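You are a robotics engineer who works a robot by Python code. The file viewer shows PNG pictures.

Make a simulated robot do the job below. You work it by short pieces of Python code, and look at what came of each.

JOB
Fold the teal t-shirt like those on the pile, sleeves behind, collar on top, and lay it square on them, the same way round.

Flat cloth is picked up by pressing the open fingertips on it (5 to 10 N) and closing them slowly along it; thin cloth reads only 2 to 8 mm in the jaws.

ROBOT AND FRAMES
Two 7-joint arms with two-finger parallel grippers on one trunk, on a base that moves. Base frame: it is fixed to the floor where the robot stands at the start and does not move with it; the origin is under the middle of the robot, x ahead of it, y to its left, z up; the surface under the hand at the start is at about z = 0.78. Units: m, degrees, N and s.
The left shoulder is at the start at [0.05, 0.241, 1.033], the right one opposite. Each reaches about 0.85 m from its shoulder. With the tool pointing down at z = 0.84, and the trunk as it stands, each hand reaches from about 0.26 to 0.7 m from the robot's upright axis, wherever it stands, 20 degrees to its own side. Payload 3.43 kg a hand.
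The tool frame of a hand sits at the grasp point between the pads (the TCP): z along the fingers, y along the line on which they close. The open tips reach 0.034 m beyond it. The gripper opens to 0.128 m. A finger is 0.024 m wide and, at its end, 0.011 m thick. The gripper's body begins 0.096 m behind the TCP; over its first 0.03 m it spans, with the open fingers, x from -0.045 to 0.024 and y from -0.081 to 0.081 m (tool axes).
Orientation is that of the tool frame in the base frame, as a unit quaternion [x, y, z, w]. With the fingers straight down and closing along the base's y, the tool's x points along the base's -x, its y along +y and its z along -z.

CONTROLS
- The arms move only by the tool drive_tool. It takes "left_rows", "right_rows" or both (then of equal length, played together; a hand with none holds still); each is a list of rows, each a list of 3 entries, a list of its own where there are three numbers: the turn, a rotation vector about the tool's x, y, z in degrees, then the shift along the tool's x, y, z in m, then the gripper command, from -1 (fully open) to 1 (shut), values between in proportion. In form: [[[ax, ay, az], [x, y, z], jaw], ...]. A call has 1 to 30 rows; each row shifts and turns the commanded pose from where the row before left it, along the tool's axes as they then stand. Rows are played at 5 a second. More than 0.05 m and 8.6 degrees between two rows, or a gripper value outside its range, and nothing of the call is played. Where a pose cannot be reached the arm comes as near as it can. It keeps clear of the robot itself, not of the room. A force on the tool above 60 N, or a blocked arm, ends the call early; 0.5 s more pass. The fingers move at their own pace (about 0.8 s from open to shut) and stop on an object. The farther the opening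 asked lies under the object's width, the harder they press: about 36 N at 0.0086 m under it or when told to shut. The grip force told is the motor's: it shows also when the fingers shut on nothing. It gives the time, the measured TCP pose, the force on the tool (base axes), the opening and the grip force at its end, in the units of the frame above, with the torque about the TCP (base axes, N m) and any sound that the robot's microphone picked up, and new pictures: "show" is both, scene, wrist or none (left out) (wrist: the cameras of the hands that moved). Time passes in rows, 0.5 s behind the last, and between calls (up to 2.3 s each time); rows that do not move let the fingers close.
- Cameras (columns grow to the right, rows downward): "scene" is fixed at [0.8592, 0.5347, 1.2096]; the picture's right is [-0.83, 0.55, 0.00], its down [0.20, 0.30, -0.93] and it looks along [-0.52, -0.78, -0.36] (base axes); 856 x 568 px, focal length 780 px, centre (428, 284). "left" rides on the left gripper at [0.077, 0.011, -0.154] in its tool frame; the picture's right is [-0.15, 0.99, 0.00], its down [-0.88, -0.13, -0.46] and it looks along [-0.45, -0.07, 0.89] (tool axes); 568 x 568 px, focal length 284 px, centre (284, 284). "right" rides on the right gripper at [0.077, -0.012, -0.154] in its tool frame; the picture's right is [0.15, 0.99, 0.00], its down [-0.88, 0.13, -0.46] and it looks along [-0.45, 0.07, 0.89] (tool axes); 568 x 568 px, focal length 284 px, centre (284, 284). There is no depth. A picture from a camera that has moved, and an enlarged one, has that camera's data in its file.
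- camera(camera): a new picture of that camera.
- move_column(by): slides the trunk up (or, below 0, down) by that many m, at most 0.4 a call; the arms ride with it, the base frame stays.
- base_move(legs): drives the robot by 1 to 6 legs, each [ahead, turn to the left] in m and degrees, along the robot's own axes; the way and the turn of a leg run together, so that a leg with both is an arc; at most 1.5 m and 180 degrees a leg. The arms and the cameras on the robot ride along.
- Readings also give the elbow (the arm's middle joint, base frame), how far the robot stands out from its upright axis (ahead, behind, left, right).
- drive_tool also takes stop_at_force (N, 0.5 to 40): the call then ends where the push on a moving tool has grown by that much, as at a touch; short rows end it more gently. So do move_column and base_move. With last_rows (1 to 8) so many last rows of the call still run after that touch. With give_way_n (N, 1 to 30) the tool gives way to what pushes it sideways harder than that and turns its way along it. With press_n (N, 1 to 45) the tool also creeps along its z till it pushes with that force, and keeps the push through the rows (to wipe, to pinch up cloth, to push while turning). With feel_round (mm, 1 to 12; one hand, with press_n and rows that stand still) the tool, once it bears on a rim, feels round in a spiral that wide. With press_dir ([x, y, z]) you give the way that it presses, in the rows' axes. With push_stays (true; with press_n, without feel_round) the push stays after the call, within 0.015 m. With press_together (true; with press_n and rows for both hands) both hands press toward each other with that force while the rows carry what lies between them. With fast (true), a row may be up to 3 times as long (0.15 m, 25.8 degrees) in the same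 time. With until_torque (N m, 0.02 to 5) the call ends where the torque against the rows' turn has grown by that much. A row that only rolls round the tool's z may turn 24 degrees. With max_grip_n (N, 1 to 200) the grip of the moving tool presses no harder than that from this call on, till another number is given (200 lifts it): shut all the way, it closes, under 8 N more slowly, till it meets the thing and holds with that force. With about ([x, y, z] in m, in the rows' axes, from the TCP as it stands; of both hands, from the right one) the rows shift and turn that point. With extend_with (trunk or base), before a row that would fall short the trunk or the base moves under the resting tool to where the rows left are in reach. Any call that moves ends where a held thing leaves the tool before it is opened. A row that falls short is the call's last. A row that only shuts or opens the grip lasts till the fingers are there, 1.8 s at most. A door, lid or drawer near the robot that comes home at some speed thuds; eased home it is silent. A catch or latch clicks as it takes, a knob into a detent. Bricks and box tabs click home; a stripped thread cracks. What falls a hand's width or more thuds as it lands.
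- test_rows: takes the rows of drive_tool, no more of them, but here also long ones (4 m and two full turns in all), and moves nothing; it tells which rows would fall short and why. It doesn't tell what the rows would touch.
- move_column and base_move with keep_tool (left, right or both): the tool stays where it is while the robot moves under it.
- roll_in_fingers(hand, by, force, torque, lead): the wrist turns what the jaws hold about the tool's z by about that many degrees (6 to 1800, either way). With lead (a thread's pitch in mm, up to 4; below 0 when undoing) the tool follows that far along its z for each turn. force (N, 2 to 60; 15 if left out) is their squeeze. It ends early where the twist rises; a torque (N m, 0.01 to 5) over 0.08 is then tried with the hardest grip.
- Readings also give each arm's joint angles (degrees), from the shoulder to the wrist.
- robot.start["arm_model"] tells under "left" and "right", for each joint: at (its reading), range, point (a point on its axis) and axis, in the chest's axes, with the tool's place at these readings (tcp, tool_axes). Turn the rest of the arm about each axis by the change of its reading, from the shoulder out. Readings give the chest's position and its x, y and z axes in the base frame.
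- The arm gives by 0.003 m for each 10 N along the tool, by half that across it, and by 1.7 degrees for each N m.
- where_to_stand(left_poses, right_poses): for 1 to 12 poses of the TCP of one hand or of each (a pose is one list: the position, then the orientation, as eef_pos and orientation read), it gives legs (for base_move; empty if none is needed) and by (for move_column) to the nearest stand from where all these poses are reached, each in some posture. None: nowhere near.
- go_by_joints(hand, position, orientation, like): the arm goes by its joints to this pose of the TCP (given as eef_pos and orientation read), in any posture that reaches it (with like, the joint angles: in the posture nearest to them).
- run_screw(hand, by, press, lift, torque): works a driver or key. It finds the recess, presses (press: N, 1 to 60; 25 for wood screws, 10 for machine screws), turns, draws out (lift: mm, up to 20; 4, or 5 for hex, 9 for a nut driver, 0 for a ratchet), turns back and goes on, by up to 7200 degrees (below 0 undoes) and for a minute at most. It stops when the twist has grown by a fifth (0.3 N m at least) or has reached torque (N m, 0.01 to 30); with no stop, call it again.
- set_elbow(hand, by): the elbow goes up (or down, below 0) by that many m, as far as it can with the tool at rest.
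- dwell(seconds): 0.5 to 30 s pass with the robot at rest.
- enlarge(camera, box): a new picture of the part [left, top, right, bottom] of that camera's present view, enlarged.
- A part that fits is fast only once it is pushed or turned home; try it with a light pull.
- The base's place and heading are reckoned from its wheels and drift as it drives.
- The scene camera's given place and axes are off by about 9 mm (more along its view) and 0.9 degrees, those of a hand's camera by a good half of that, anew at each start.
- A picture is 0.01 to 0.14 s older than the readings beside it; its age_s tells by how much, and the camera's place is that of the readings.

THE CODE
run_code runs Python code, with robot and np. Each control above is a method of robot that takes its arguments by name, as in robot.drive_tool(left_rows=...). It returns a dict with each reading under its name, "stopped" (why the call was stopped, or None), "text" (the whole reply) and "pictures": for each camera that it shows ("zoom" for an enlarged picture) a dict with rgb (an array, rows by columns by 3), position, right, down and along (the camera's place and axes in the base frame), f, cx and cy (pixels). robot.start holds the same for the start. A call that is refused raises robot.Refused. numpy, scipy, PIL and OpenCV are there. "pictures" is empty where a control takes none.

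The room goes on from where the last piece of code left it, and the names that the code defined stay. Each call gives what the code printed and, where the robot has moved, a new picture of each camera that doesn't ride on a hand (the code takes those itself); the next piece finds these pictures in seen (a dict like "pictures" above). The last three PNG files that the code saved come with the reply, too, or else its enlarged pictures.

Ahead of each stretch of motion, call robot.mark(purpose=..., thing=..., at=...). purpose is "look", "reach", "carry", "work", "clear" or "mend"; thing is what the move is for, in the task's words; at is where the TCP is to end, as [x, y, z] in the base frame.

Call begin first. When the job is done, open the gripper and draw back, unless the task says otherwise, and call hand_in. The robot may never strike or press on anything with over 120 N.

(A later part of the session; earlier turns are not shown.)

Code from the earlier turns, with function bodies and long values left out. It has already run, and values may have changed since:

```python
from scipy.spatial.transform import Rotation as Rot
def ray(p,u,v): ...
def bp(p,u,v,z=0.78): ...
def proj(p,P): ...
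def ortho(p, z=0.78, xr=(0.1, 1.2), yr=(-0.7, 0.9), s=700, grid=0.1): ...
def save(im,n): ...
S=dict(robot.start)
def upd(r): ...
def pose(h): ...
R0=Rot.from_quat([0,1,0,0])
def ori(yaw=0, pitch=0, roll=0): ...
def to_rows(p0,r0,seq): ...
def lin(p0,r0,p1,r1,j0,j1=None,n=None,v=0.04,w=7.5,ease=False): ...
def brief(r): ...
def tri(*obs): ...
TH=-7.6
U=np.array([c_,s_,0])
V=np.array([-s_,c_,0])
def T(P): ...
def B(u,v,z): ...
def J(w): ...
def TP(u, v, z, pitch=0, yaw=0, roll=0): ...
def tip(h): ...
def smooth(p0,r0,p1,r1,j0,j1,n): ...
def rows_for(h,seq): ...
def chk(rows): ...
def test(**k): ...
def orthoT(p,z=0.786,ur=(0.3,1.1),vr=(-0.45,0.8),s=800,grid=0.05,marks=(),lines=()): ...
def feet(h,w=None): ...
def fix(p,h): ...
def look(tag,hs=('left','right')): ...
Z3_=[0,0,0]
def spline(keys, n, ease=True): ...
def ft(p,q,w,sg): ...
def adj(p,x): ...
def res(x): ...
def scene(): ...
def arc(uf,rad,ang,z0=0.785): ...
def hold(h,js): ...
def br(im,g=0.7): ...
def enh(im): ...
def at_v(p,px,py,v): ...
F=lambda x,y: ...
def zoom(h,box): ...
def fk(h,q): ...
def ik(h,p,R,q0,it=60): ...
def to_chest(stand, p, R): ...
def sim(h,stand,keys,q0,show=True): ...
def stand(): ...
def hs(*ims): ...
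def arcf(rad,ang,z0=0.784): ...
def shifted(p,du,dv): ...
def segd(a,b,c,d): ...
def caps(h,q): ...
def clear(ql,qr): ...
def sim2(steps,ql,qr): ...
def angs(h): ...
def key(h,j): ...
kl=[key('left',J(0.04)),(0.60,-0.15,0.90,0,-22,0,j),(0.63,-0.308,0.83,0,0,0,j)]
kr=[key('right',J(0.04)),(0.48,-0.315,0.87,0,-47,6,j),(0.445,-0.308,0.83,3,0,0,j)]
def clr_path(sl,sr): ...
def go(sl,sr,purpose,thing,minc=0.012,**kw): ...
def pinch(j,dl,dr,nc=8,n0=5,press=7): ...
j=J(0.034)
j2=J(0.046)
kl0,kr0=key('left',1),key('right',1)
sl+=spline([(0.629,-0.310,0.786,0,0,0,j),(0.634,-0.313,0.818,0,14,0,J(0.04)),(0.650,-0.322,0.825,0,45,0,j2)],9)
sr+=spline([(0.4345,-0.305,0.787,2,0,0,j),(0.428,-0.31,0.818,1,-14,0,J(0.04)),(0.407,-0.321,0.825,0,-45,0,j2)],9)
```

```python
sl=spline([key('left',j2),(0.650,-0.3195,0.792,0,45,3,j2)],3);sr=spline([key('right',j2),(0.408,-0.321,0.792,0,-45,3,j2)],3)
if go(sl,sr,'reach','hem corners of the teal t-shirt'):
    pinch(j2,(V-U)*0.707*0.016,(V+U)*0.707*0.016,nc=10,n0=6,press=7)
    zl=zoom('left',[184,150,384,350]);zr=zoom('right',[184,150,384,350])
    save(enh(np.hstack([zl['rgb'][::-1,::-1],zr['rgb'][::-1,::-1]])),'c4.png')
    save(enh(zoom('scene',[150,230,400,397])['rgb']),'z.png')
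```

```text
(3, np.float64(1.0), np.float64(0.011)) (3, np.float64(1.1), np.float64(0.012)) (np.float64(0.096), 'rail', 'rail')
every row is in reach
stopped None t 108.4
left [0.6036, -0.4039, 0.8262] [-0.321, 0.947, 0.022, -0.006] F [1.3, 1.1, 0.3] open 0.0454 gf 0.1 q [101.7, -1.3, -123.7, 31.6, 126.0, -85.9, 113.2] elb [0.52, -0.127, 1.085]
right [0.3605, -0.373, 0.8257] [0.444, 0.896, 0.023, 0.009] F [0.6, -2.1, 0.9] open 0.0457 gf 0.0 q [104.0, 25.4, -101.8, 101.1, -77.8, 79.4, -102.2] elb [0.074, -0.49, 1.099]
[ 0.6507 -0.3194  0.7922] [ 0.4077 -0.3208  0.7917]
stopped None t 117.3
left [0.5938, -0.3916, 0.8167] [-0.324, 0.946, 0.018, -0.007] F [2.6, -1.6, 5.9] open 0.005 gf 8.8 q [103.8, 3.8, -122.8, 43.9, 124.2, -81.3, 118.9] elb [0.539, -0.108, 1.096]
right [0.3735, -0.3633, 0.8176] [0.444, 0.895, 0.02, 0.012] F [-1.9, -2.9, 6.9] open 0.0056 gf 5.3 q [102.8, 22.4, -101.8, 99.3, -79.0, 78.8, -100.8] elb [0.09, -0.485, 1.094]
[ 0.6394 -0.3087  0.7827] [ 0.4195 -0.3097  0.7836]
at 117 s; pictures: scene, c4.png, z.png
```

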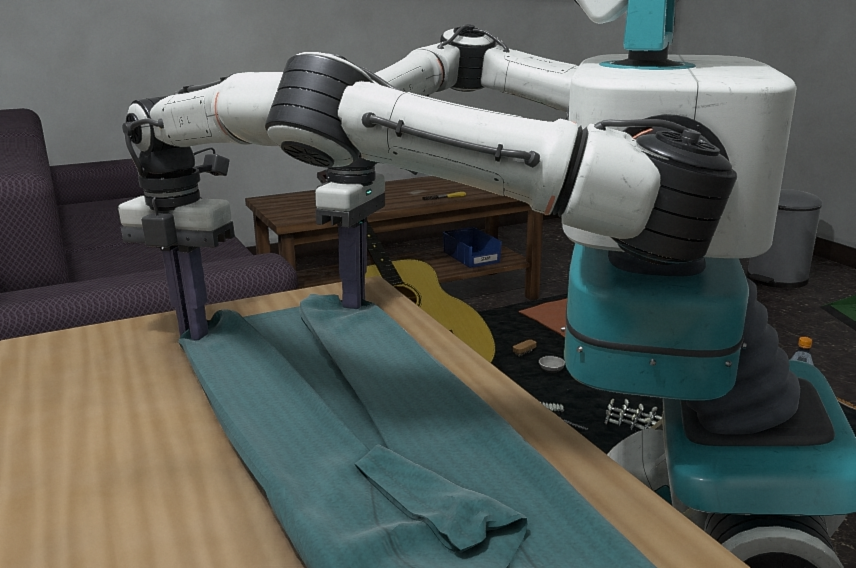

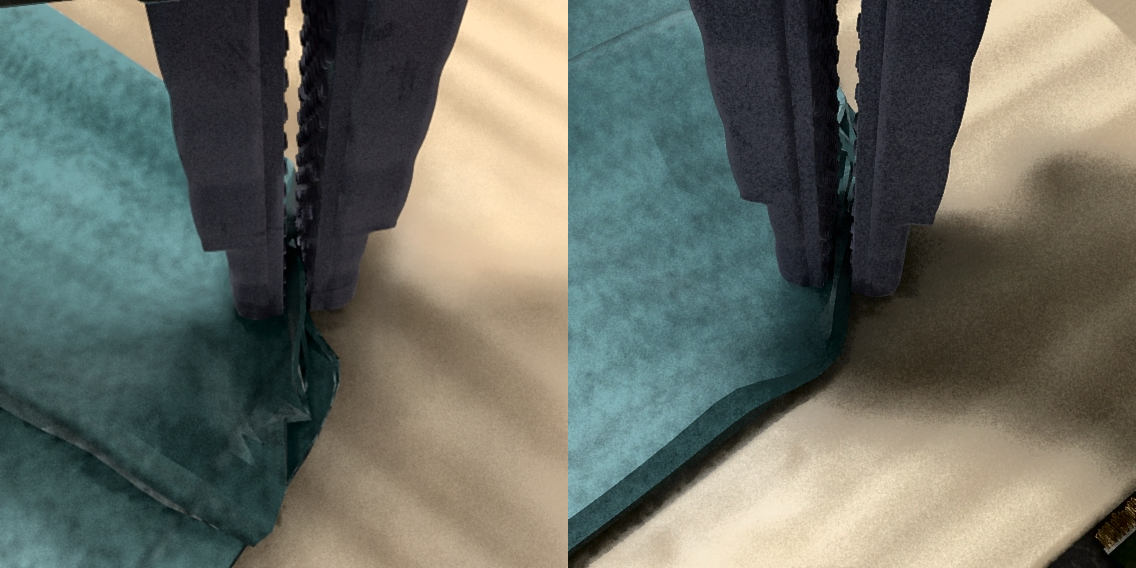

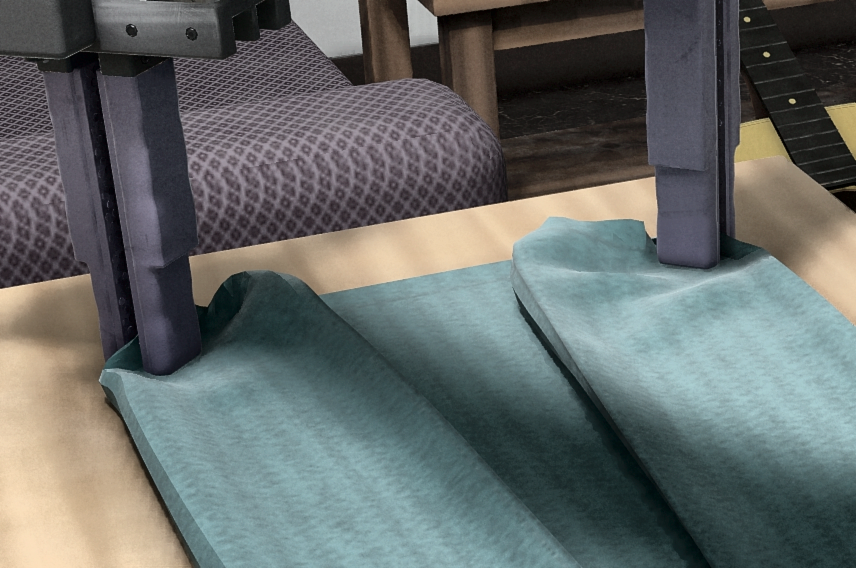

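```python
from scipy.interpolate import PchipInterpolator
def TP2(u,v,z,lu=0,yaw=0,lv=0):
    # yaw first, then the fingers lean toward +u by lu and toward +v by lv
    R=Rot.from_euler('z',TH,degrees=True)*Rot.from_rotvec([lv,-lu,0],degrees=True)*Rot.from_euler('z',yaw,degrees=True)*R0
    return B(u,v,z)-0.034*R.apply([0,0,1]),R
def key2(h,j,yaw0=None):
    R=Rot.from_euler('z',-TH,degrees=True)*pose(h)[1];z=R.apply([0,0,1]);ax=np.cross([0,0,-1],z);n=np.linalg.norm(ax)
    rv=ax/max(n,1e-9)*np.degrees(np.arctan2(n,-z[2]));y=(Rot.from_rotvec(rv,degrees=True).inv()*R*R0.inv()).as_rotvec(degrees=True)[2]
    if yaw0 is not None:y+=360*round((yaw0-y)/360)
    return (*tip(h),-rv[1],y,rv[0],j)
def spline2(keys,n,ease=True):
    K=np.array(keys,float);f=PchipInterpolator(np.linspace(0,1,len(K)),K);out=[]
    for i in range(1,n+1):
        t=i/n
        if ease:t=0.5*t+0.5*(3*t*t-2*t**3)
        k=f(t);out.append((*TP2(*k[:6]),float(np.clip(k[6],-1,1))))
    return out
def sim3(steps,ql=None,qr=None):
    ql=S['left_joint angles'] if ql is None else ql;qr=S['right_joint angles'] if qr is None else qr
    for st,kl,kr in steps:
        ql,el=ik('left',*to_chest(st,*TP2(*kl[:6])),ql);qr,er=ik('right',*to_chest(st,*TP2(*kr[:6])),qr);c=clear(ql,qr)
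        print(np.round(st[:3],2).tolist(),'L',np.round(kl[:3],2),'%.3f'%el,ql.round(0).astype(int),'R','%.3f'%er,qr.round(0).astype(int),float(c[0]),c[1:])
    return ql,qr
def av(rad,ang,vf=0.003): return vf-rad*np.cos(np.radians(ang)),0.785+rad*np.sin(np.radians(ang))
kl=[key2('left',1)];kr=[key2('right',1)];print(np.round(kl,3),np.round(kr,3))
for ang,rad,yw,lul,lur,lvl,lvr in[(20,0.306,36,0,0,0,0),(40,0.302,27,2,3,0,0),(60,0.298,18,5,6,0,2),(80,0.294,9,8,10,0,8),(102,0.29,0,10,12,0,16)]:
    v,z=av(rad,ang);kl.append((0.640,v,z,lul,yw,lvl,1));kr.append((0.418,v,z,lur,-yw,lvr,1))
A=stand();steps=[(A,a_,b_) for a_,b_ in zip(kl,kr)]
steps+=[((A[0],A[1],hd,A[3]),kl[-1],kr[-1]) for hd in(-25,-10,5)]
kl2=[kl[-1]];kr2=[kr[-1]]
for ang,rad,yw,lul,lur,lvl,lvr in[(120,0.288,-12,7,10,-8,10),(138,0.286,-24,3,6,-16,8),(155,0.285,-36,0,3,-24,10),(168,0.284,-45,-3,3,-30,14)]:
    v,z=av(rad,ang,0.01);kl2.append((0.638,v,z,lul,yw,lvl,1));kr2.append((0.416,v,z,lur,-yw,lvr,1))
steps+=[((A[0],A[1],5,A[3]),a_,b_) for a_,b_ in zip(kl2[1:],kr2[1:])]
_=sim3(steps)
```

```text
[[ 0.639 -0.309  0.783 -1.638 45.412  1.488  1.   ]] [[  0.419  -0.31    0.784   2.041 -45.171   1.728   1.   ]]
[0.12, 0.01, -41.1] L [ 0.64 -0.31  0.78] 0.000 [ 104    4 -123   45  124  -81  119] R 0.000 [ 103   22 -102   99  -79   79 -101] 0.078 ('rail', 'rail')
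[0.12, 0.01, -41.1] L [ 0.64 -0.28  0.89] 0.000 [ 116   10 -120   53  125  -88  112] R 0.000 [ 112   17  -94   94  -69   91 -109] 0.084 ('rail', 'rail')
[0.12, 0.01, -41.1] L [ 0.64 -0.23  0.98] 0.000 [ 127   18 -118   62  125  -95  105] R 0.000 [ 120   11  -86   90  -62   97 -112] 0.081 ('cam', 'wrist')
[0.12, 0.01, -41.1] L [ 0.64 -0.15  1.04] 0.000 [ 138   30 -116   74  124 -102   97] R 0.000 [ 127    2  -78   83  -57   99 -114] 0.072 ('cam', 'wrist')
[0.12, 0.01, -41.1] L [ 0.64 -0.05  1.07] 0.000 [ 148   44 -116   87  121 -108   88] R 0.000 [ 131   -6  -71   79  -55   95 -115] 0.069 ('cam', 'rail')
[0.12, 0.01, -41.1] L [0.64 0.06 1.07] 0.000 [ 162   61 -122  101  118 -115   76] R 0.000 [ 132  -16  -67   77  -56   85 -115] 0.063 ('upper', 'fing')
[0.12, 0.01, -25.0] L [0.64 0.06 1.07] 0.000 [ 149   40 -118   88  122 -102   65] R 0.000 [ 131   -4  -71   87  -57   85 -103] 0.069 ('cam', 'rail')
[0.12, 0.01, -10.0] L [0.64 0.06 1.07] 0.000 [ 139   21 -112   72  125  -98   55] R 0.000 [132   8 -74  97 -57  86 -91] 0.069 ('cam', 'rail')
[0.12, 0.01, 5.0] L [0.64 0.06 1.07] 0.000 [ 133    0 -107   50  126  -99   43] R 0.000 [134  21 -76 106 -56  89 -80] 0.051 ('fore', 'rail')
[0.12, 0.01, 5.0] L [0.64 0.15 1.03] 0.000 [ 129   20 -106   66  126  -93   28] R 0.000 [132   0 -80  90 -59  90 -91] 0.066 ('fore', 'rail')
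[0.12, 0.01, 5.0] L [0.64 0.22 0.98] 0.000 [ 121   34 -105   72  125  -90    9] R 0.000 [ 126  -14  -83   77  -63   88 -105] 0.059 ('upper', 'rail')
[0.12, 0.01, 5.0] L [0.64 0.27 0.91] 0.000 [ 111   43 -104   72  126  -87  -13] R 0.000 [ 117  -20  -88   73  -68   81 -116] 0.055 ('upper', 'rail')
[0.12, 0.01, 5.0] L [0.64 0.29 0.84] 0.000 [ 102   46 -102   67  129  -85  -31] R 0.000 [ 110  -21  -93   78  -75   71 -122] 0.06 ('upper', 'rail')
at 117 s; pictures: none, as the robot has not moved
```

```python
if go(spline2(kl,22),spline2(kr,22),'work','teal t-shirt: fold the hem up to the shoulders'):
    C5=look('c5')
```

```text
(22, np.float64(2.7), np.float64(0.03)) (22, np.float64(3.1), np.float64(0.03)) (np.float64(0.063), 'upper', 'fing')
right hand would fall short: row 20, 21, 22 (row 20: the arm would meet the robot's body; short by 0.01 m and 1.0 degrees; no clear posture reaches the last pose from here; with extend_with the robot looks for a place from which the rows are in reach)
NOT MOVED
at 117 s; pictures: scene
```

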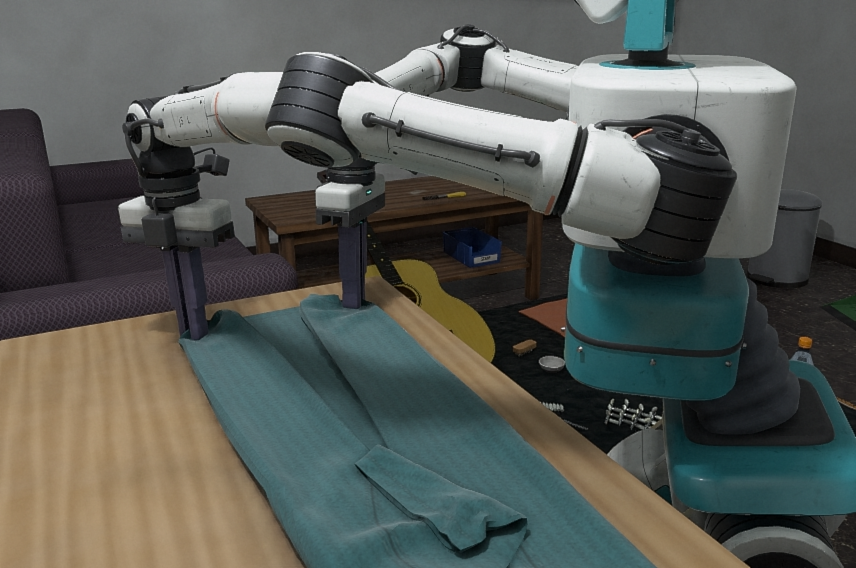

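```python
kl=[key2('left',1)];kr=[key2('right',1)]
for ang,rad,yw,lul,lur,lvl,lvr in[(18,0.306,36,0,0,0,0),(36,0.302,27,2,1,0,1),(54,0.298,18,4,2,0,4),(73,0.294,9,6,3,0,10),(93,0.29,0,8,4,0,18)]:
    v,z=av(rad,ang);kl.append((0.640,v,z,lul,yw,lvl,1));kr.append((0.418,v,z,lur,-yw,lvr,1))
if go(spline2(kl,20),spline2(kr,20),'work','teal t-shirt: fold the hem up to the shoulders'):
    C5=look('c5')
```

```text
(20, np.float64(2.9), np.float64(0.03)) (20, np.float64(3.2), np.float64(0.029)) (np.float64(0.054), 'cam', 'rail')
every row is in reach
stopped None t 121.7
left [0.6344, -0.0682, 1.1066] [0.068, 0.995, 0.001, 0.066] F [1.6, 0.3, 0.0] open 0.0048 gf 8.3 q [151.8, 53.8, -114.5, 93.5, 118.7, -113.9, 77.3] elb [0.58, 0.201, 1.204]
right [0.4142, -0.0485, 1.1041] [0.066, 0.984, 0.157, 0.046] F [-1.4, -1.9, 0.0] open 0.0035 gf 35.9 q [126.3, -12.9, -68.2, 72.7, -51.7, 92.2, -121.3] elb [0.196, -0.322, 1.216]
[0.6423 0.0167 1.0729] [0.4194 0.0174 1.0719]
at 122 s; pictures: scene, c5.png
```

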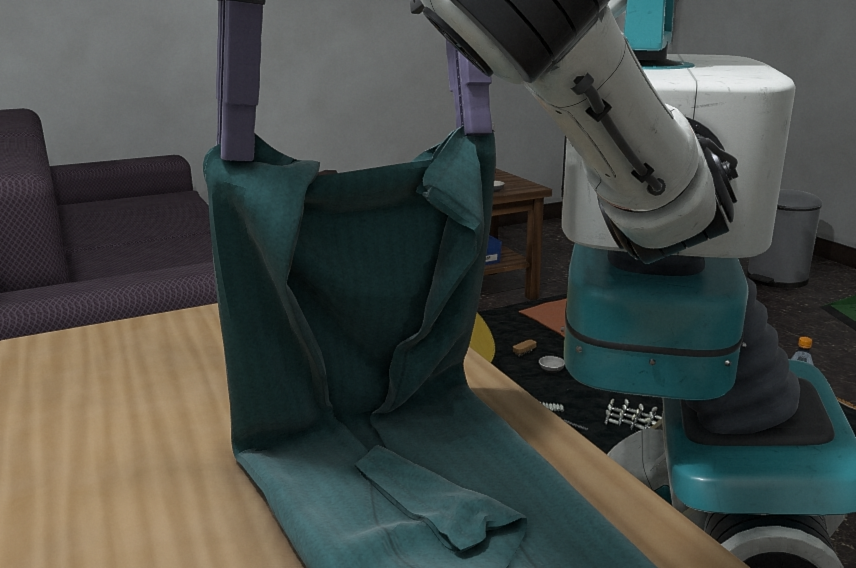

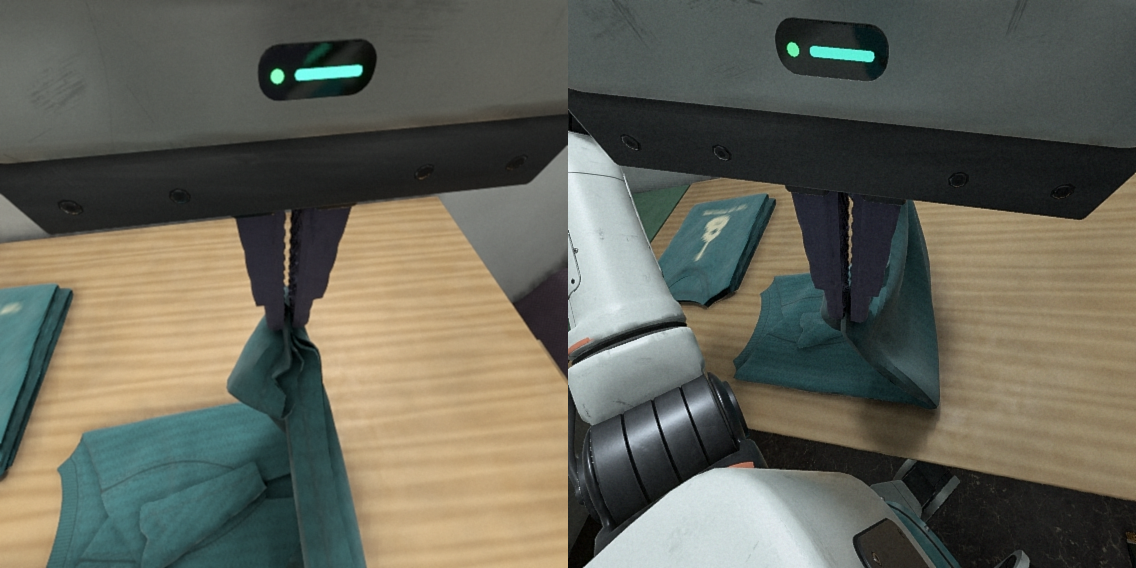

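```python
A=stand();k1,k2=key2('left',1),key2('right',1)
_=sim3([((A[0],A[1],hd,A[3]),k1,k2) for hd in(-30,-20,-10,0,5,10)])
robot.mark(purpose='work',thing='teal t-shirt: fold the hem up to the shoulders',at=S['left_eef_pos'])
r=upd(robot.base_move(legs=[[0.01,46]],keep_tool='both'));brief(r);print(stand(),np.round(key2('left',1),3),np.round(key2('right',1),3))
C6=look('c6')
i2=orthoT(C6['right'],z=0.786,ur=(0.3,1.0),vr=(-0.2,0.8),s=1000);save(enh(i2),'o.png')
```

```text
[0.12, 0.01, -30.0] L [0.64 0.02 1.07] 0.000 [ 144   40 -112   84  121 -107   70] R 0.000 [ 125   -3  -70   82  -52   91 -112] 0.057 ('cam', 'rail')
[0.12, 0.01, -20.0] L [0.64 0.02 1.07] 0.000 [ 138   26 -109   73  122 -104   63] R 0.000 [ 125    6  -71   89  -52   90 -104] 0.057 ('cam', 'rail')
[0.12, 0.01, -10.0] L [0.64 0.02 1.07] 0.000 [ 134   12 -106   60  123 -103   56] R 0.000 [126  16 -72  97 -52  90 -97] 0.057 ('cam', 'rail')
[0.12, 0.01, 0.0] L [0.64 0.02 1.07] 0.000 [ 130   -4 -103   42  123 -105   46] R 0.000 [128  25 -73 104 -51  91 -89] 0.052 ('fore', 'rail')
[0.12, 0.01, 5.0] L [0.64 0.02 1.07] 0.000 [ 129  -14 -103   28  122 -107   39] R 0.000 [129  30 -73 107 -50  92 -85] 0.03 ('fore', 'rail')
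[0.12, 0.01, 10.0] L [0.64 0.02 1.07] 0.007 [ 126  -23  -90   17  110 -110   33] R 0.000 [130  35 -73 111 -49  93 -81] 0.01 ('fore', 'rail')
stopped None t 124.7
left [0.6335, -0.0691, 1.1073] [0.067, 0.995, 0.001, 0.068] F [1.0, 1.8, -0.7] open 0.0048 gf 7.8 q [144.4, 40.5, -111.6, 85.0, 120.8, -107.6, 71.2] elb [0.545, 0.206, 1.23]
right [0.4137, -0.0485, 1.1043] [0.068, 0.985, 0.155, 0.046] F [-0.1, -0.5, 0.7] open 0.0035 gf 35.7 q [126.3, -3.3, -70.7, 81.3, -51.2, 90.5, -112.8] elb [0.228, -0.35, 1.221]
(np.float64(0.1225), np.float64(0.0089), -30.7, np.float64(1.033)) [ 0.642  0.016  1.074  7.777 -0.105  0.624  1.   ] [ 4.1900e-01  1.7000e-02  1.0720e+00  4.1460e+00 -2.9800e-01  1.8132e+01
  1.0000e+00]
at 125 s; pictures: scene, c6.png, o.png
```

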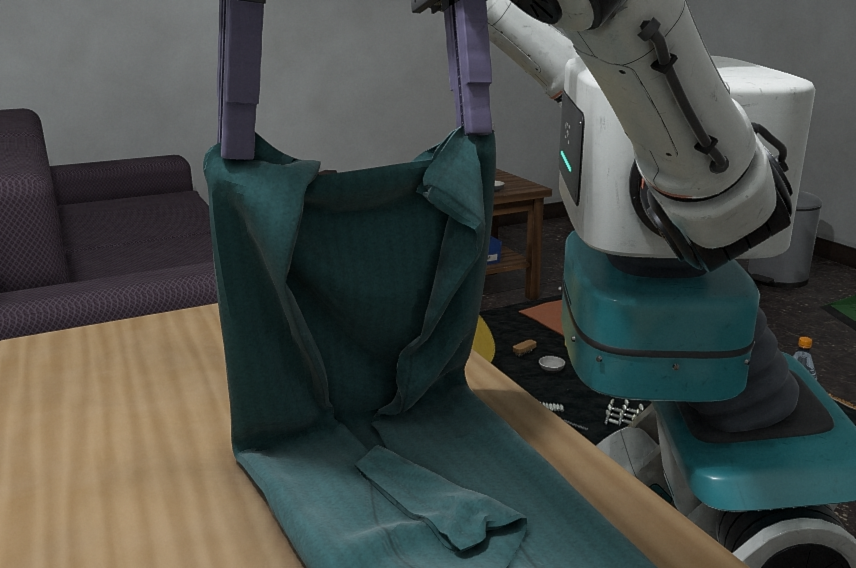

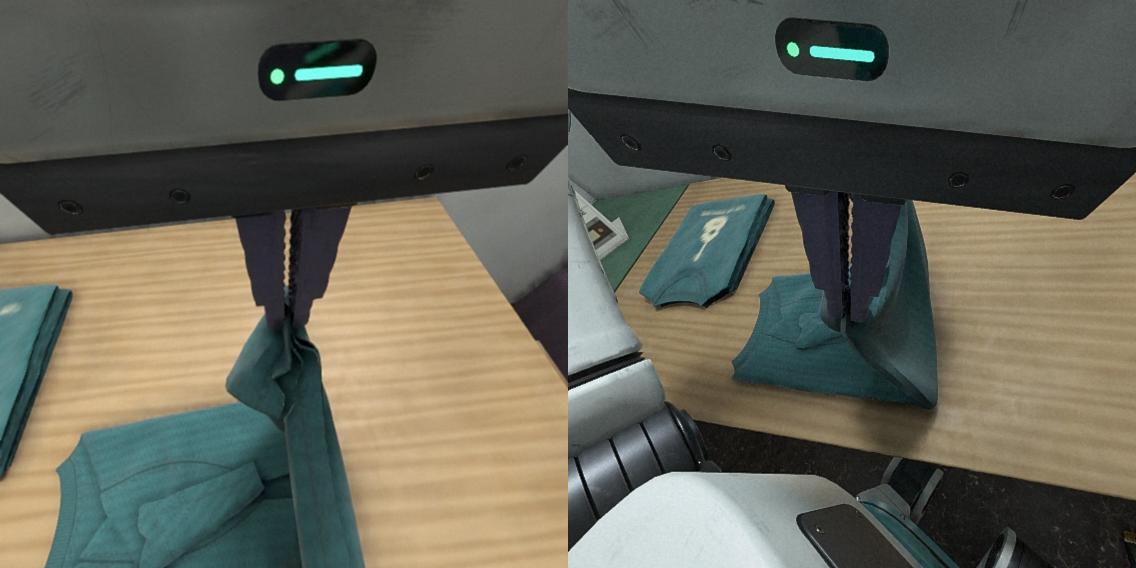

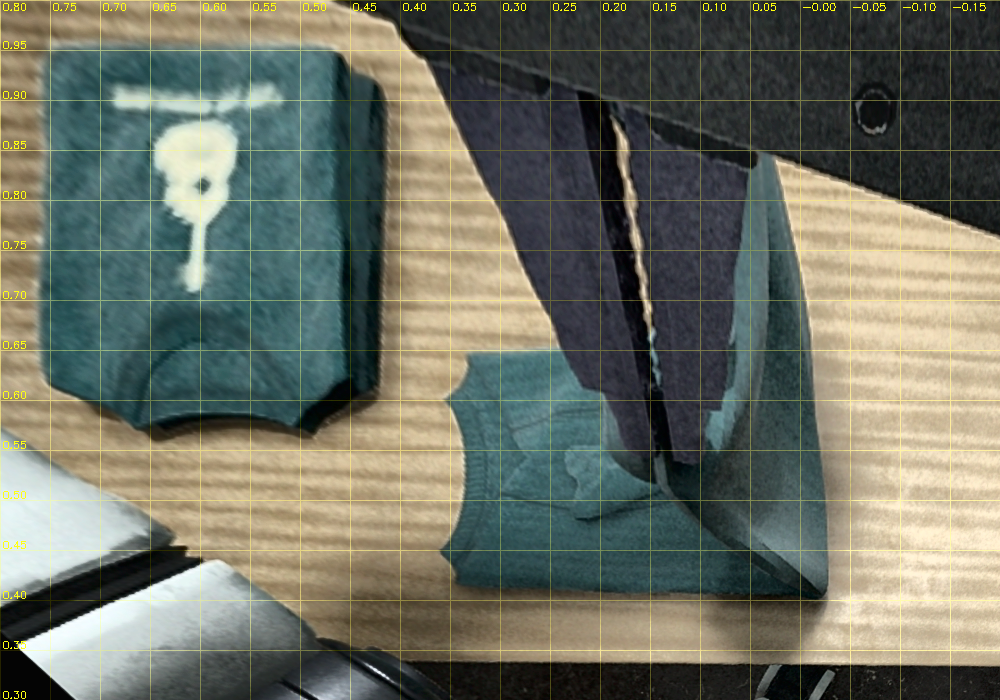

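```python
print(r['text'])
```

```text
clock: 124.7
left_eef_pos: [0.6335, -0.0691, 1.1073]
left_orientation: [0.067, 0.995, 0.001, 0.068]
left_ft_force: [1.0, 1.8, -0.7]
left_ft_torque: [-0.61, 0.22, 0.0]
left_opening: 0.0048
left_gripper_force: 7.8
left_joint angles: [144.4, 40.5, -111.6, 85.0, 120.8, -107.6, 71.2]
left_elbow: [0.545, 0.206, 1.23]
right_eef_pos: [0.4137, -0.0485, 1.1043]
right_orientation: [0.068, 0.985, 0.155, 0.046]
right_ft_force: [-0.1, -0.5, 0.7]
right_ft_torque: [0.0, 0.19, 0.03]
right_opening: 0.0035
right_gripper_force: 35.7
right_joint angles: [126.3, -3.3, -70.7, 81.3, -51.2, 90.5, -112.8]
right_elbow: [0.228, -0.35, 1.221]
trunk travel left (down, up): [-0.204, 0.197]
robot x, y, heading: [0.1207, -0.0061, -38.3]
stands out: [0.48, 0.28, 0.5, 0.3]
chest position: [0.1226, -0.0074, 1.033]
chest axes: [[0.7864, -0.6178, -0.0002], [0.6178, 0.7864, 0.0001], [0.0001, -0.0002, 1.0]]
cut short: leg 1
at 125 s; pictures: none, as the robot has not moved
```

```python
r=upd(robot.base_move(legs=[[0.0,33]],keep_tool='both'));brief(r);print(r['text'][-260:]);print(stand(),np.round(key2('left',1),3),np.round(key2('right',1),3))
```

```text
stopped None t 126.4
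left [0.6332, -0.069, 1.1069] [0.065, 0.996, 0.002, 0.067] F [1.0, 1.3, -0.4] open 0.0048 gf 8.1 q [143.9, 39.7, -111.3, 84.4, 120.9, -107.3, 71.1] elb [0.543, 0.206, 1.231]
right [0.4133, -0.0486, 1.1037] [0.066, 0.985, 0.154, 0.046] F [-0.7, -0.4, -0.2] open 0.0035 gf 35.9 q [126.1, -2.7, -70.8, 82.0, -51.3, 90.4, -112.3] elb [0.2311, -0.352, 1.22]
l left (down, up): [-0.204, 0.197]
robot x, y, heading: [0.1217, -0.007, -37.4]
stands out: [0.48, 0.28, 0.5, 0.3]
chest position: [0.1226, -0.0073, 1.033]
chest axes: [[0.7935, -0.6086, -0.0001], [0.6086, 0.7935, 0.0001], [0.0, -0.0001, 1.0]]
cut short: leg 1
(np.float64(0.1225), np.float64(0.009), -29.8, np.float64(1.033)) [0.641 0.016 1.073 7.648 0.132 0.747 1.   ] [ 4.180e-01  1.700e-02  1.071e+00  4.118e+00 -6.700e-02  1.803e+01
  1.000e+00]
at 127 s; pictures: scene
```

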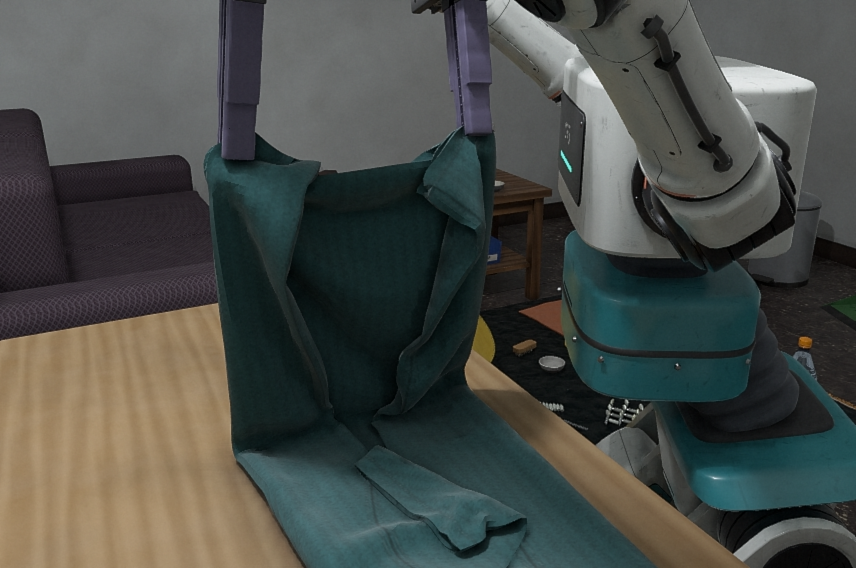

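```python
def rel_turn(h,deg,n):
    p,R=pose(h);c=np.array(S['chest position']);c[2]=0;o=[]
    for i in range(1,n+1):
        Q=Rot.from_euler('z',-deg*i/n,degrees=True);o.append((c+Q.apply(p-c),Q*R,1))
    return rows_for(h,o)
print('both');test(left_rows=rel_turn('left',36,18),right_rows=rel_turn('right',36,18))
print('left');test(left_rows=rel_turn('left',36,18))
print('right');test(right_rows=rel_turn('right',36,18))
```

```text
both
left hand would fall short: row 16, 18 (row 16: the arm would meet the other arm; short by 0.018 m and 2.0 degrees; the last pose is in reach with the trunk moved by 0.1 m; with extend_with the robot looks for a place from which the rows are in reach)
right hand would fall short: row 1, 2, 3, 4, 5, 6, 7, 8, 9, 10, 11, 12, 13 (row 1: the arm would meet the robot's body; short by 0.008 m and 2.0 degrees; another posture of the arm reaches the last pose; with extend_with the robot looks for a place from which the rows are in reach)
left
left hand would fall short: row 16, 17, 18 (row 16: the arm would meet the other arm; short by 0.009 m and 1.0 degrees; the last pose is in reach with the trunk moved by 0.1 m; with extend_with the robot looks for a place from which the rows are in reach)
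right
right hand would fall short: row 1, 2, 3, 4, 5, 6, 7, 8, 9, 10, 11, 12, 13, 14, 15, 16, 17, 18 (row 1: the arm would meet the robot's body; short by 0.008 m and 2.0 degrees; another posture of the arm reaches the last pose; with extend_with the robot looks for a place from which the rows are in reach)
at 127 s; pictures: scene
```

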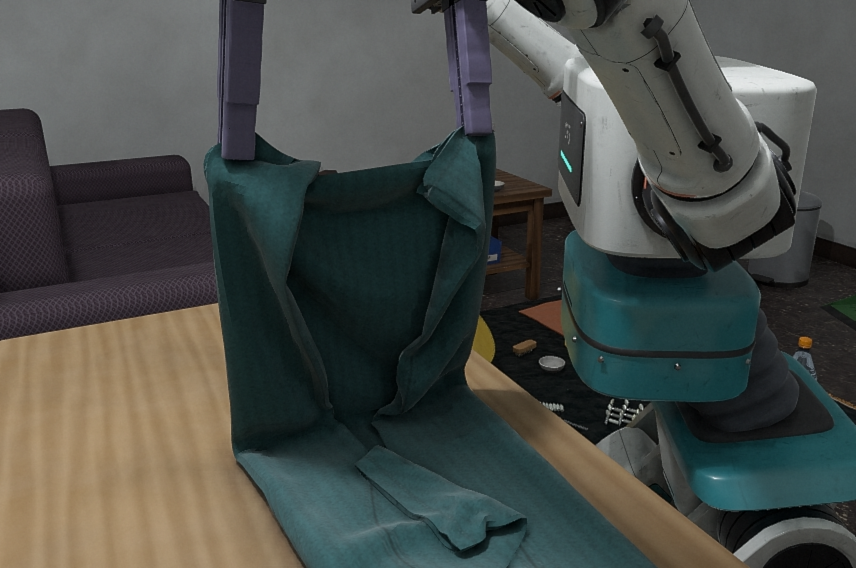

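```python
def turn_seq(p,R,deg,n):
    c=np.array(S['chest position']);c[2]=0;o=[]
    for i in range(1,n+1):
        Q=Rot.from_euler('z',-deg*i/n,degrees=True);o.append((c+Q.apply(p-c),Q*R,1))
    return o
v,z=av(0.288,110,0.005);print(v,z)
for lu,yw,lv in[(-4,12,14),(-8,12,10),(0,25,16)]:
    kl=[key2('left',1),(0.643,v,z,8,-8,-3,1)];kr=[key2('right',1),(0.415,v,z,lu,yw,lv,1)]
    sl,sr=spline2(kl,5),spline2(kr,5)
    sl2=sl+turn_seq(sl[-1][0],sl[-1][1],42,14);sr2=sr+turn_seq(sr[-1][0],sr[-1][1],42,14)
    print(lu,yw,lv,clr_path(sl2,sr2));test(left_rows=rows_for('left',sl2),right_rows=rows_for('right',sr2))
```

```text
0.10350180127779258 1.0556314747863416
-4 12 14 (np.float64(0.024), 'fore', 'rail')
right hand would fall short: row 4, 5, 13, 14, 15, 16, 17, 18, 19 (row 4: the arm would meet the robot's body; short by 0.01 m and 2.0 degrees; another posture of the arm reaches the last pose; with extend_with the robot looks for a place from which the rows are in reach)
-8 12 10 (np.float64(0.013), 'fore', 'rail')
right hand would fall short: row 3, 4, 5, 11, 12, 13, 14, 15, 16, 17, 18, 19 (row 3: the arm would meet the robot's body; short by 0.019 m and 4.0 degrees; another posture of the arm reaches the last pose; with extend_with the robot looks for a place from which the rows are in reach)
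0 25 16 (np.float64(0.039), 'fore', 'rail')
right hand would fall short: row 5, 12, 13, 14, 15, 16, 17, 18, 19 (row 5: the arm would meet the robot's body; short by 0.011 m and 3.0 degrees; another posture of the arm reaches the last pose; with extend_with the robot looks for a place from which the rows are in reach)
at 127 s; pictures: scene
```

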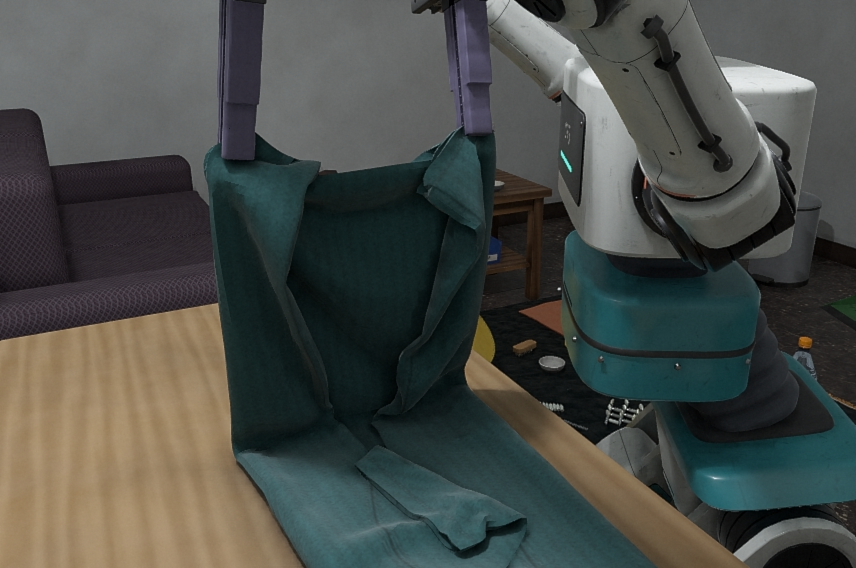

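```python
k0=np.array(key2('right',1))
def probe(name,d,n=3):
    k=k0.copy();k[:6]+=d
    t=robot.test_rows(right_rows=rows_for('right',spline2([k0,k],n,ease=False)))['text'];print(name,'|',t[:150])
probe('zero',[0]*6)
for nm,d in[('u+',[.02,0,0,0,0,0]),('u-',[-.02,0,0,0,0,0]),('v+',[0,.03,0,0,0,0]),('v-',[0,-.03,0,0,0,0]),('z+',[0,0,.03,0,0,0]),('z-',[0,0,-.03,0,0,0]),('lu+',[0,0,0,8,0,0]),('lu-',[0,0,0,-8,0,0]),('yaw+',[0,0,0,0,20,0]),('yaw-',[0,0,0,0,-20,0]),('lv+',[0,0,0,0,0,8]),('lv-',[0,0,0,0,0,-8])]: probe(nm,d)
p,R,pts,_=fk('right',S['right_joint angles']);print(pts.round(3),p.round(3),(p+R@[0.077,-0.012,-0.154]).round(3))
```

```text
zero | every row is in reach
u+ | every row is in reach
u- | right hand would fall short: row 1, 2, 3 (row 1: the arm would meet the robot's body; short by 0.004 m and 0.0 degrees; the last pose is in reach with
v+ | every row is in reach
v- | right hand would fall short: row 1, 2, 3 (row 1: the arm would meet the robot's body; short by 0.007 m and 0.0 degrees; the last pose is in reach with
z+ | right hand would fall short: row 2, 3 (row 2: the arm would meet the robot's body; short by 0.006 m and 0.0 degrees; another posture of the arm reache
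z- | every row is in reach
lu+ | every row is in reach
lu- | every row is in reach
yaw+ | right hand would fall short: row 3 (row 3: the arm would meet the robot's body; short by 0.0 m and 7.0 degrees; another posture of the arm reaches the
yaw- | every row is in reach
lv+ | every row is in reach
lv- | every row is in reach
[[ 0.05  -0.177  0.   ]
 [ 0.05  -0.241  0.   ]
 [ 0.125 -0.237  0.055]
 [ 0.296 -0.208  0.187]
 [ 0.301 -0.119  0.229]
 [ 0.278  0.073  0.294]
 [ 0.272  0.089  0.242]] [0.255 0.144 0.07 ] [0.209 0.05  0.207]
at 127 s; pictures: scene
```

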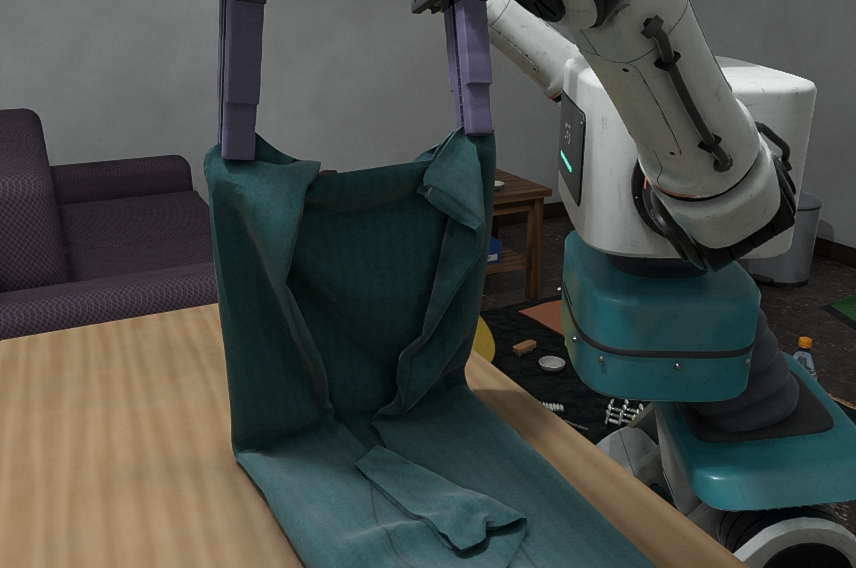

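```python
def equiv(st,p,R):
    # world pose that, seen from the present stand, equals (p,R) seen from stand st
    pc,Rc=to_chest(st,p,R);s0=stand();Rb=Rot.from_euler('z',TH+s0[2],degrees=True)
    return B(s0[0],s0[1],s0[3])+Rb.apply(pc),Rb*Rot.from_matrix(Rc),1
def leg(st,d,t,f=1):
    h=np.radians(st[2]);a=np.radians(t*f);c=d*f*(np.sinc(a/2/np.pi))
    return (st[0]+c*np.cos(h+a/2),st[1]+c*np.sin(h+a/2),st[2]+t*f,st[3])
def vtest(steps,quiet=False):
    sl=[equiv(st,*TP2(*a[:6])) for st,a,b in steps];sr=[equiv(st,*TP2(*b[:6])) for st,a,b in steps]
    t=robot.test_rows(left_rows=rows_for('left',sl),right_rows=rows_for('right',sr))['text']
    if not quiet:print(clr_path(sl,sr),' || '.join(x[:135] for x in t.split('\n')))
    return 'short' not in t
def tail(lvs=(14,14,16,20)):
    L=[];Rr=[]
    for (ang,rad,yw,lul,lur,lvl),lvr in zip([(120,0.288,-12,7,4,-8),(138,0.286,-24,3,4,-16),(155,0.285,-36,0,3,-24),(168,0.284,-45,-3,3,-30)],lvs):
        v,z=av(rad,ang,0.01);L.append((0.641,v,z,lul,yw,lvl,1));Rr.append((0.413,v,z,lur,-yw,lvr,1))
    return L,Rr
A=stand()
for v0,lu,yw,lv,d,tn in[(0.06,0,-8,20,0,40),(0.06,0,-8,20,-0.03,38),(0.07,2,-12,24,0,40),(0.06,4,-20,24,0,40),(0.06,0,-8,20,0,34)]:
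    z0=0.785+np.sqrt(0.288**2-(v0-0.004)**2)-0.005
    k1=(0.643,v0,z0,8,-4,-6,1);k2=(0.415,v0,z0,lu,yw,lv,1)
    steps=[(A,k1,k2)]+[(leg(A,d,tn,f),k1,k2) for f in np.linspace(0.1,1,10)]
    E=leg(A,d,tn);steps+=[(E,a_,b_) for a_,b_ in zip(*tail((20,18,18,22)))]
    print(v0,lu,yw,lv,d,tn,np.round(E,3));vtest(steps)
```

```text
0.06 0 -8 20 0 40 [1.220e-01 9.000e-03 1.020e+01 1.033e+00]
(np.float64(0.045), 'cam', 'rail') left hand would fall short: row 11 (row 11: the arm would meet the other arm; short by 0.008 m and 1.0 degrees; another posture of the  || right hand would fall short: row 5, 6, 7, 8, 9, 10, 11 (row 5: the arm would meet the robot's body; short by 0.014 m and 3.0 degrees; a
0.06 0 -8 20 -0.03 38 [0.094 0.015 8.2   1.033]
(np.float64(0.031), 'fore', 'rail') left hand would fall short: row 11 (row 11: the arm would meet the other arm; short by 0.021 m and 2.0 degrees; another posture of the  || right hand would fall short: row 5, 6, 7, 8, 9, 10, 11 (row 5: the arm would meet the robot's body; short by 0.005 m and 1.0 degrees; a
0.07 2 -12 24 0 40 [1.220e-01 9.000e-03 1.020e+01 1.033e+00]
(np.float64(0.051), 'cam', 'rail') right hand would fall short: row 5, 6, 7, 8, 9, 10, 11, 12 (row 5: the arm would meet the robot's body; short by 0.014 m and 3.0 degree
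0.06 4 -20 24 0 40 [1.220e-01 9.000e-03 1.020e+01 1.033e+00]
(np.float64(0.05), 'cam', 'rail') right hand would fall short: row 5, 6, 7, 8, 9, 10, 11, 12 (row 5: the arm would meet the robot's body; short by 0.015 m and 3.0 degree
0.06 0 -8 20 0 34 [0.122 0.009 4.2   1.033]
(np.float64(0.045), 'cam', 'rail') right hand would fall short: row 6, 7, 8, 9, 10, 11, 12 (row 6: the arm would meet the robot's body; short by 0.019 m and 4.0 degrees;
at 127 s; pictures: scene
```

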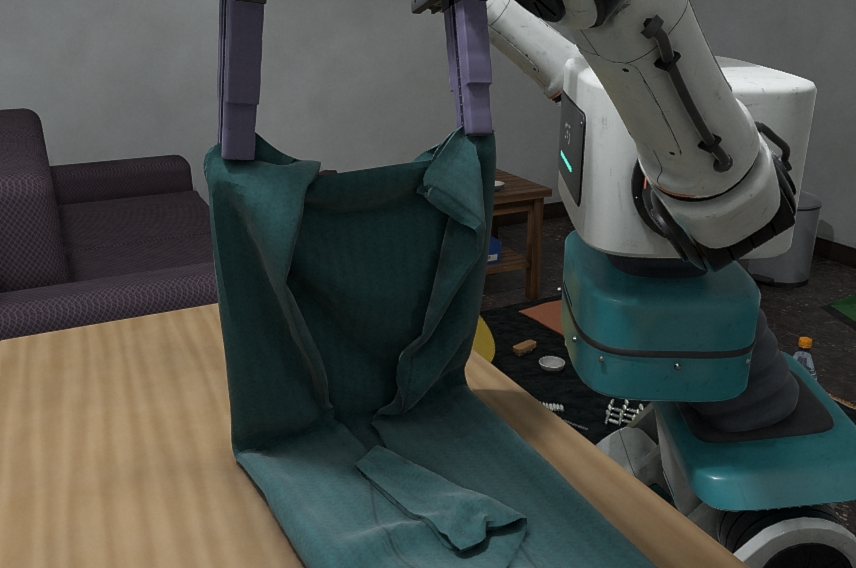

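```python
import itertools,time
t0=time.time();good=[]
for d,lu,yw,lv,tn in itertools.product((0,-0.03,-0.06),(0,-7),(0,35),(20,28),(30,36)):
    v0=0.07;z0=0.785+np.sqrt(0.288**2-(v0-0.004)**2)-0.005
    k1=(0.643,v0,z0,8,-4,-6,1);k2=(0.415,v0,z0,lu,yw,lv,1)
    steps=[(A,k1,k2)]+[(leg(A,d,tn,f),k1,k2) for f in np.linspace(0.125,1,8)]
    E=leg(A,d,tn);steps+=[(E,a_,b_) for a_,b_ in zip(*tail((22,20,20,24)))]
    if vtest(steps,True):good.append((d,lu,yw,lv,tn))
    if time.time()-t0>200:print('time');break
print(good,time.time()-t0)
```

```text
[(0, 0, 35, 20, 36), (0, 0, 35, 28, 36), (0, -7, 0, 20, 36), (0, -7, 0, 28, 36), (0, -7, 35, 20, 36), (0, -7, 35, 28, 36), (-0.03, 0, 0, 20, 30), (-0.03, 0, 0, 28, 30), (-0.03, 0, 0, 28, 36), (-0.03, 0, 35, 20, 30), (-0.03, 0, 35, 20, 36), (-0.03, 0, 35, 28, 30), (-0.03, 0, 35, 28, 36), (-0.03, -7, 0, 20, 30), (-0.03, -7, 0, 20, 36), (-0.03, -7, 0, 28, 30), (-0.03, -7, 0, 28, 36), (-0.03, -7, 35, 20, 36), (-0.03, -7, 35, 28, 30), (-0.03, -7, 35, 28, 36), (-0.06, 0, 0, 20, 30), (-0.06, 0, 0, 28, 30), (-0.06, 0, 35, 20, 30), (-0.06, 0, 35, 28, 30), (-0.06, -7, 0, 20, 30), (-0.06, -7, 0, 28, 30), (-0.06, -7, 35, 20, 30), (-0.06, -7, 35, 28, 30)] 23.796900033950806
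at 127 s; pictures: scene
```

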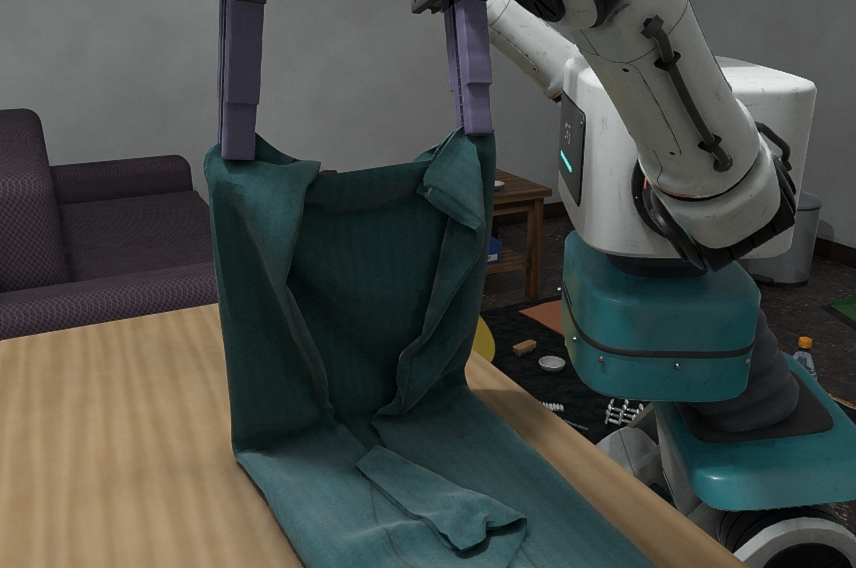

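```python
d,lu,yw,lv,tn=-0.02,-4,15,24,35
k1=(0.643,v0,z0,8,-4,-6,1);k2=(0.415,v0,z0,lu,yw,lv,1)
steps=[(A,k1,k2)]+[(leg(A,d,tn,f),k1,k2) for f in np.linspace(0.125,1,8)]
E=leg(A,d,tn);steps+=[(E,a_,b_) for a_,b_ in zip(*tail((22,20,20,24)))]
if vtest(steps) and go(spline2([key2('left',1),k1],4),spline2([key2('right',1),k2],4),'work','teal t-shirt: fold the hem up to the shoulders'):
    r=upd(robot.base_move(legs=[[d,tn]],keep_tool='both'));brief(r);print(r['text'][-60:]);print(stand(),np.round(key2('left',1),3),np.round(key2('right',1),3))
    C7=look('c7')
    i2=orthoT(C7['right'],z=0.786,ur=(0.3,1.0),vr=(-0.2,0.8),s=1000);save(enh(i2),'o.png')
```

```text
(np.float64(0.058), 'cam', 'rail') every row is in reach
(4, np.float64(2.3), np.float64(0.018)) (4, np.float64(5.0), np.float64(0.015)) (np.float64(0.055), 'cam', 'rail')
every row is in reach
stopped None t 128.3
left [0.6417, -0.0117, 1.0935] [0.102, 0.991, -0.057, 0.07] F [0.6, 0.0, -0.2] open 0.0048 gf 9.0 q [146.3, 55.1, -109.3, 94.9, 118.3, -106.1, 65.6] elb [0.546, 0.278, 1.19]
right [0.4208, 0.0005, 1.0917] [-0.061, 0.975, 0.214, 0.006] F [0.2, -3.0, -0.3] open 0.0035 gf 35.9 q [120.1, -10.7, -68.0, 74.9, -50.6, 90.0, -125.9] elb [0.265, -0.325, 1.19]
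[0.6425 0.0696 1.0601] [0.4147 0.0702 1.0608]
stopped None t 134.6
left [0.6418, -0.001, 1.0934] [0.089, 0.992, -0.055, 0.068] F [-1.0, 0.6, 0.1] open 0.0048 gf 8.2 q [127.0, 1.2, -101.1, 44.8, 123.2, -99.1, 36.7] elb [0.409, 0.221, 1.217]
right [0.4206, 0.0073, 1.0912] [-0.074, 0.975, 0.21, 0.005] F [0.8, -0.4, 0.1] open 0.0035 gf 36.0 q [120.0, 25.0, -71.8, 101.2, -51.9, 87.8, -101.9] elb [0.392, -0.362, 1.183]
0.0243, 0.0], [0.0243, 0.9997, -0.0001], [0.0, 0.0001, 1.0]]
(np.float64(0.1028), np.float64(0.0137), 6.1, np.float64(1.0334)) [ 0.641  0.08   1.06   8.069 -2.653 -5.969  1.   ] [ 0.413  0.077  1.06  -4.451 16.281 23.837  1.   ]
at 135 s; pictures: scene, c7.png, o.png
```

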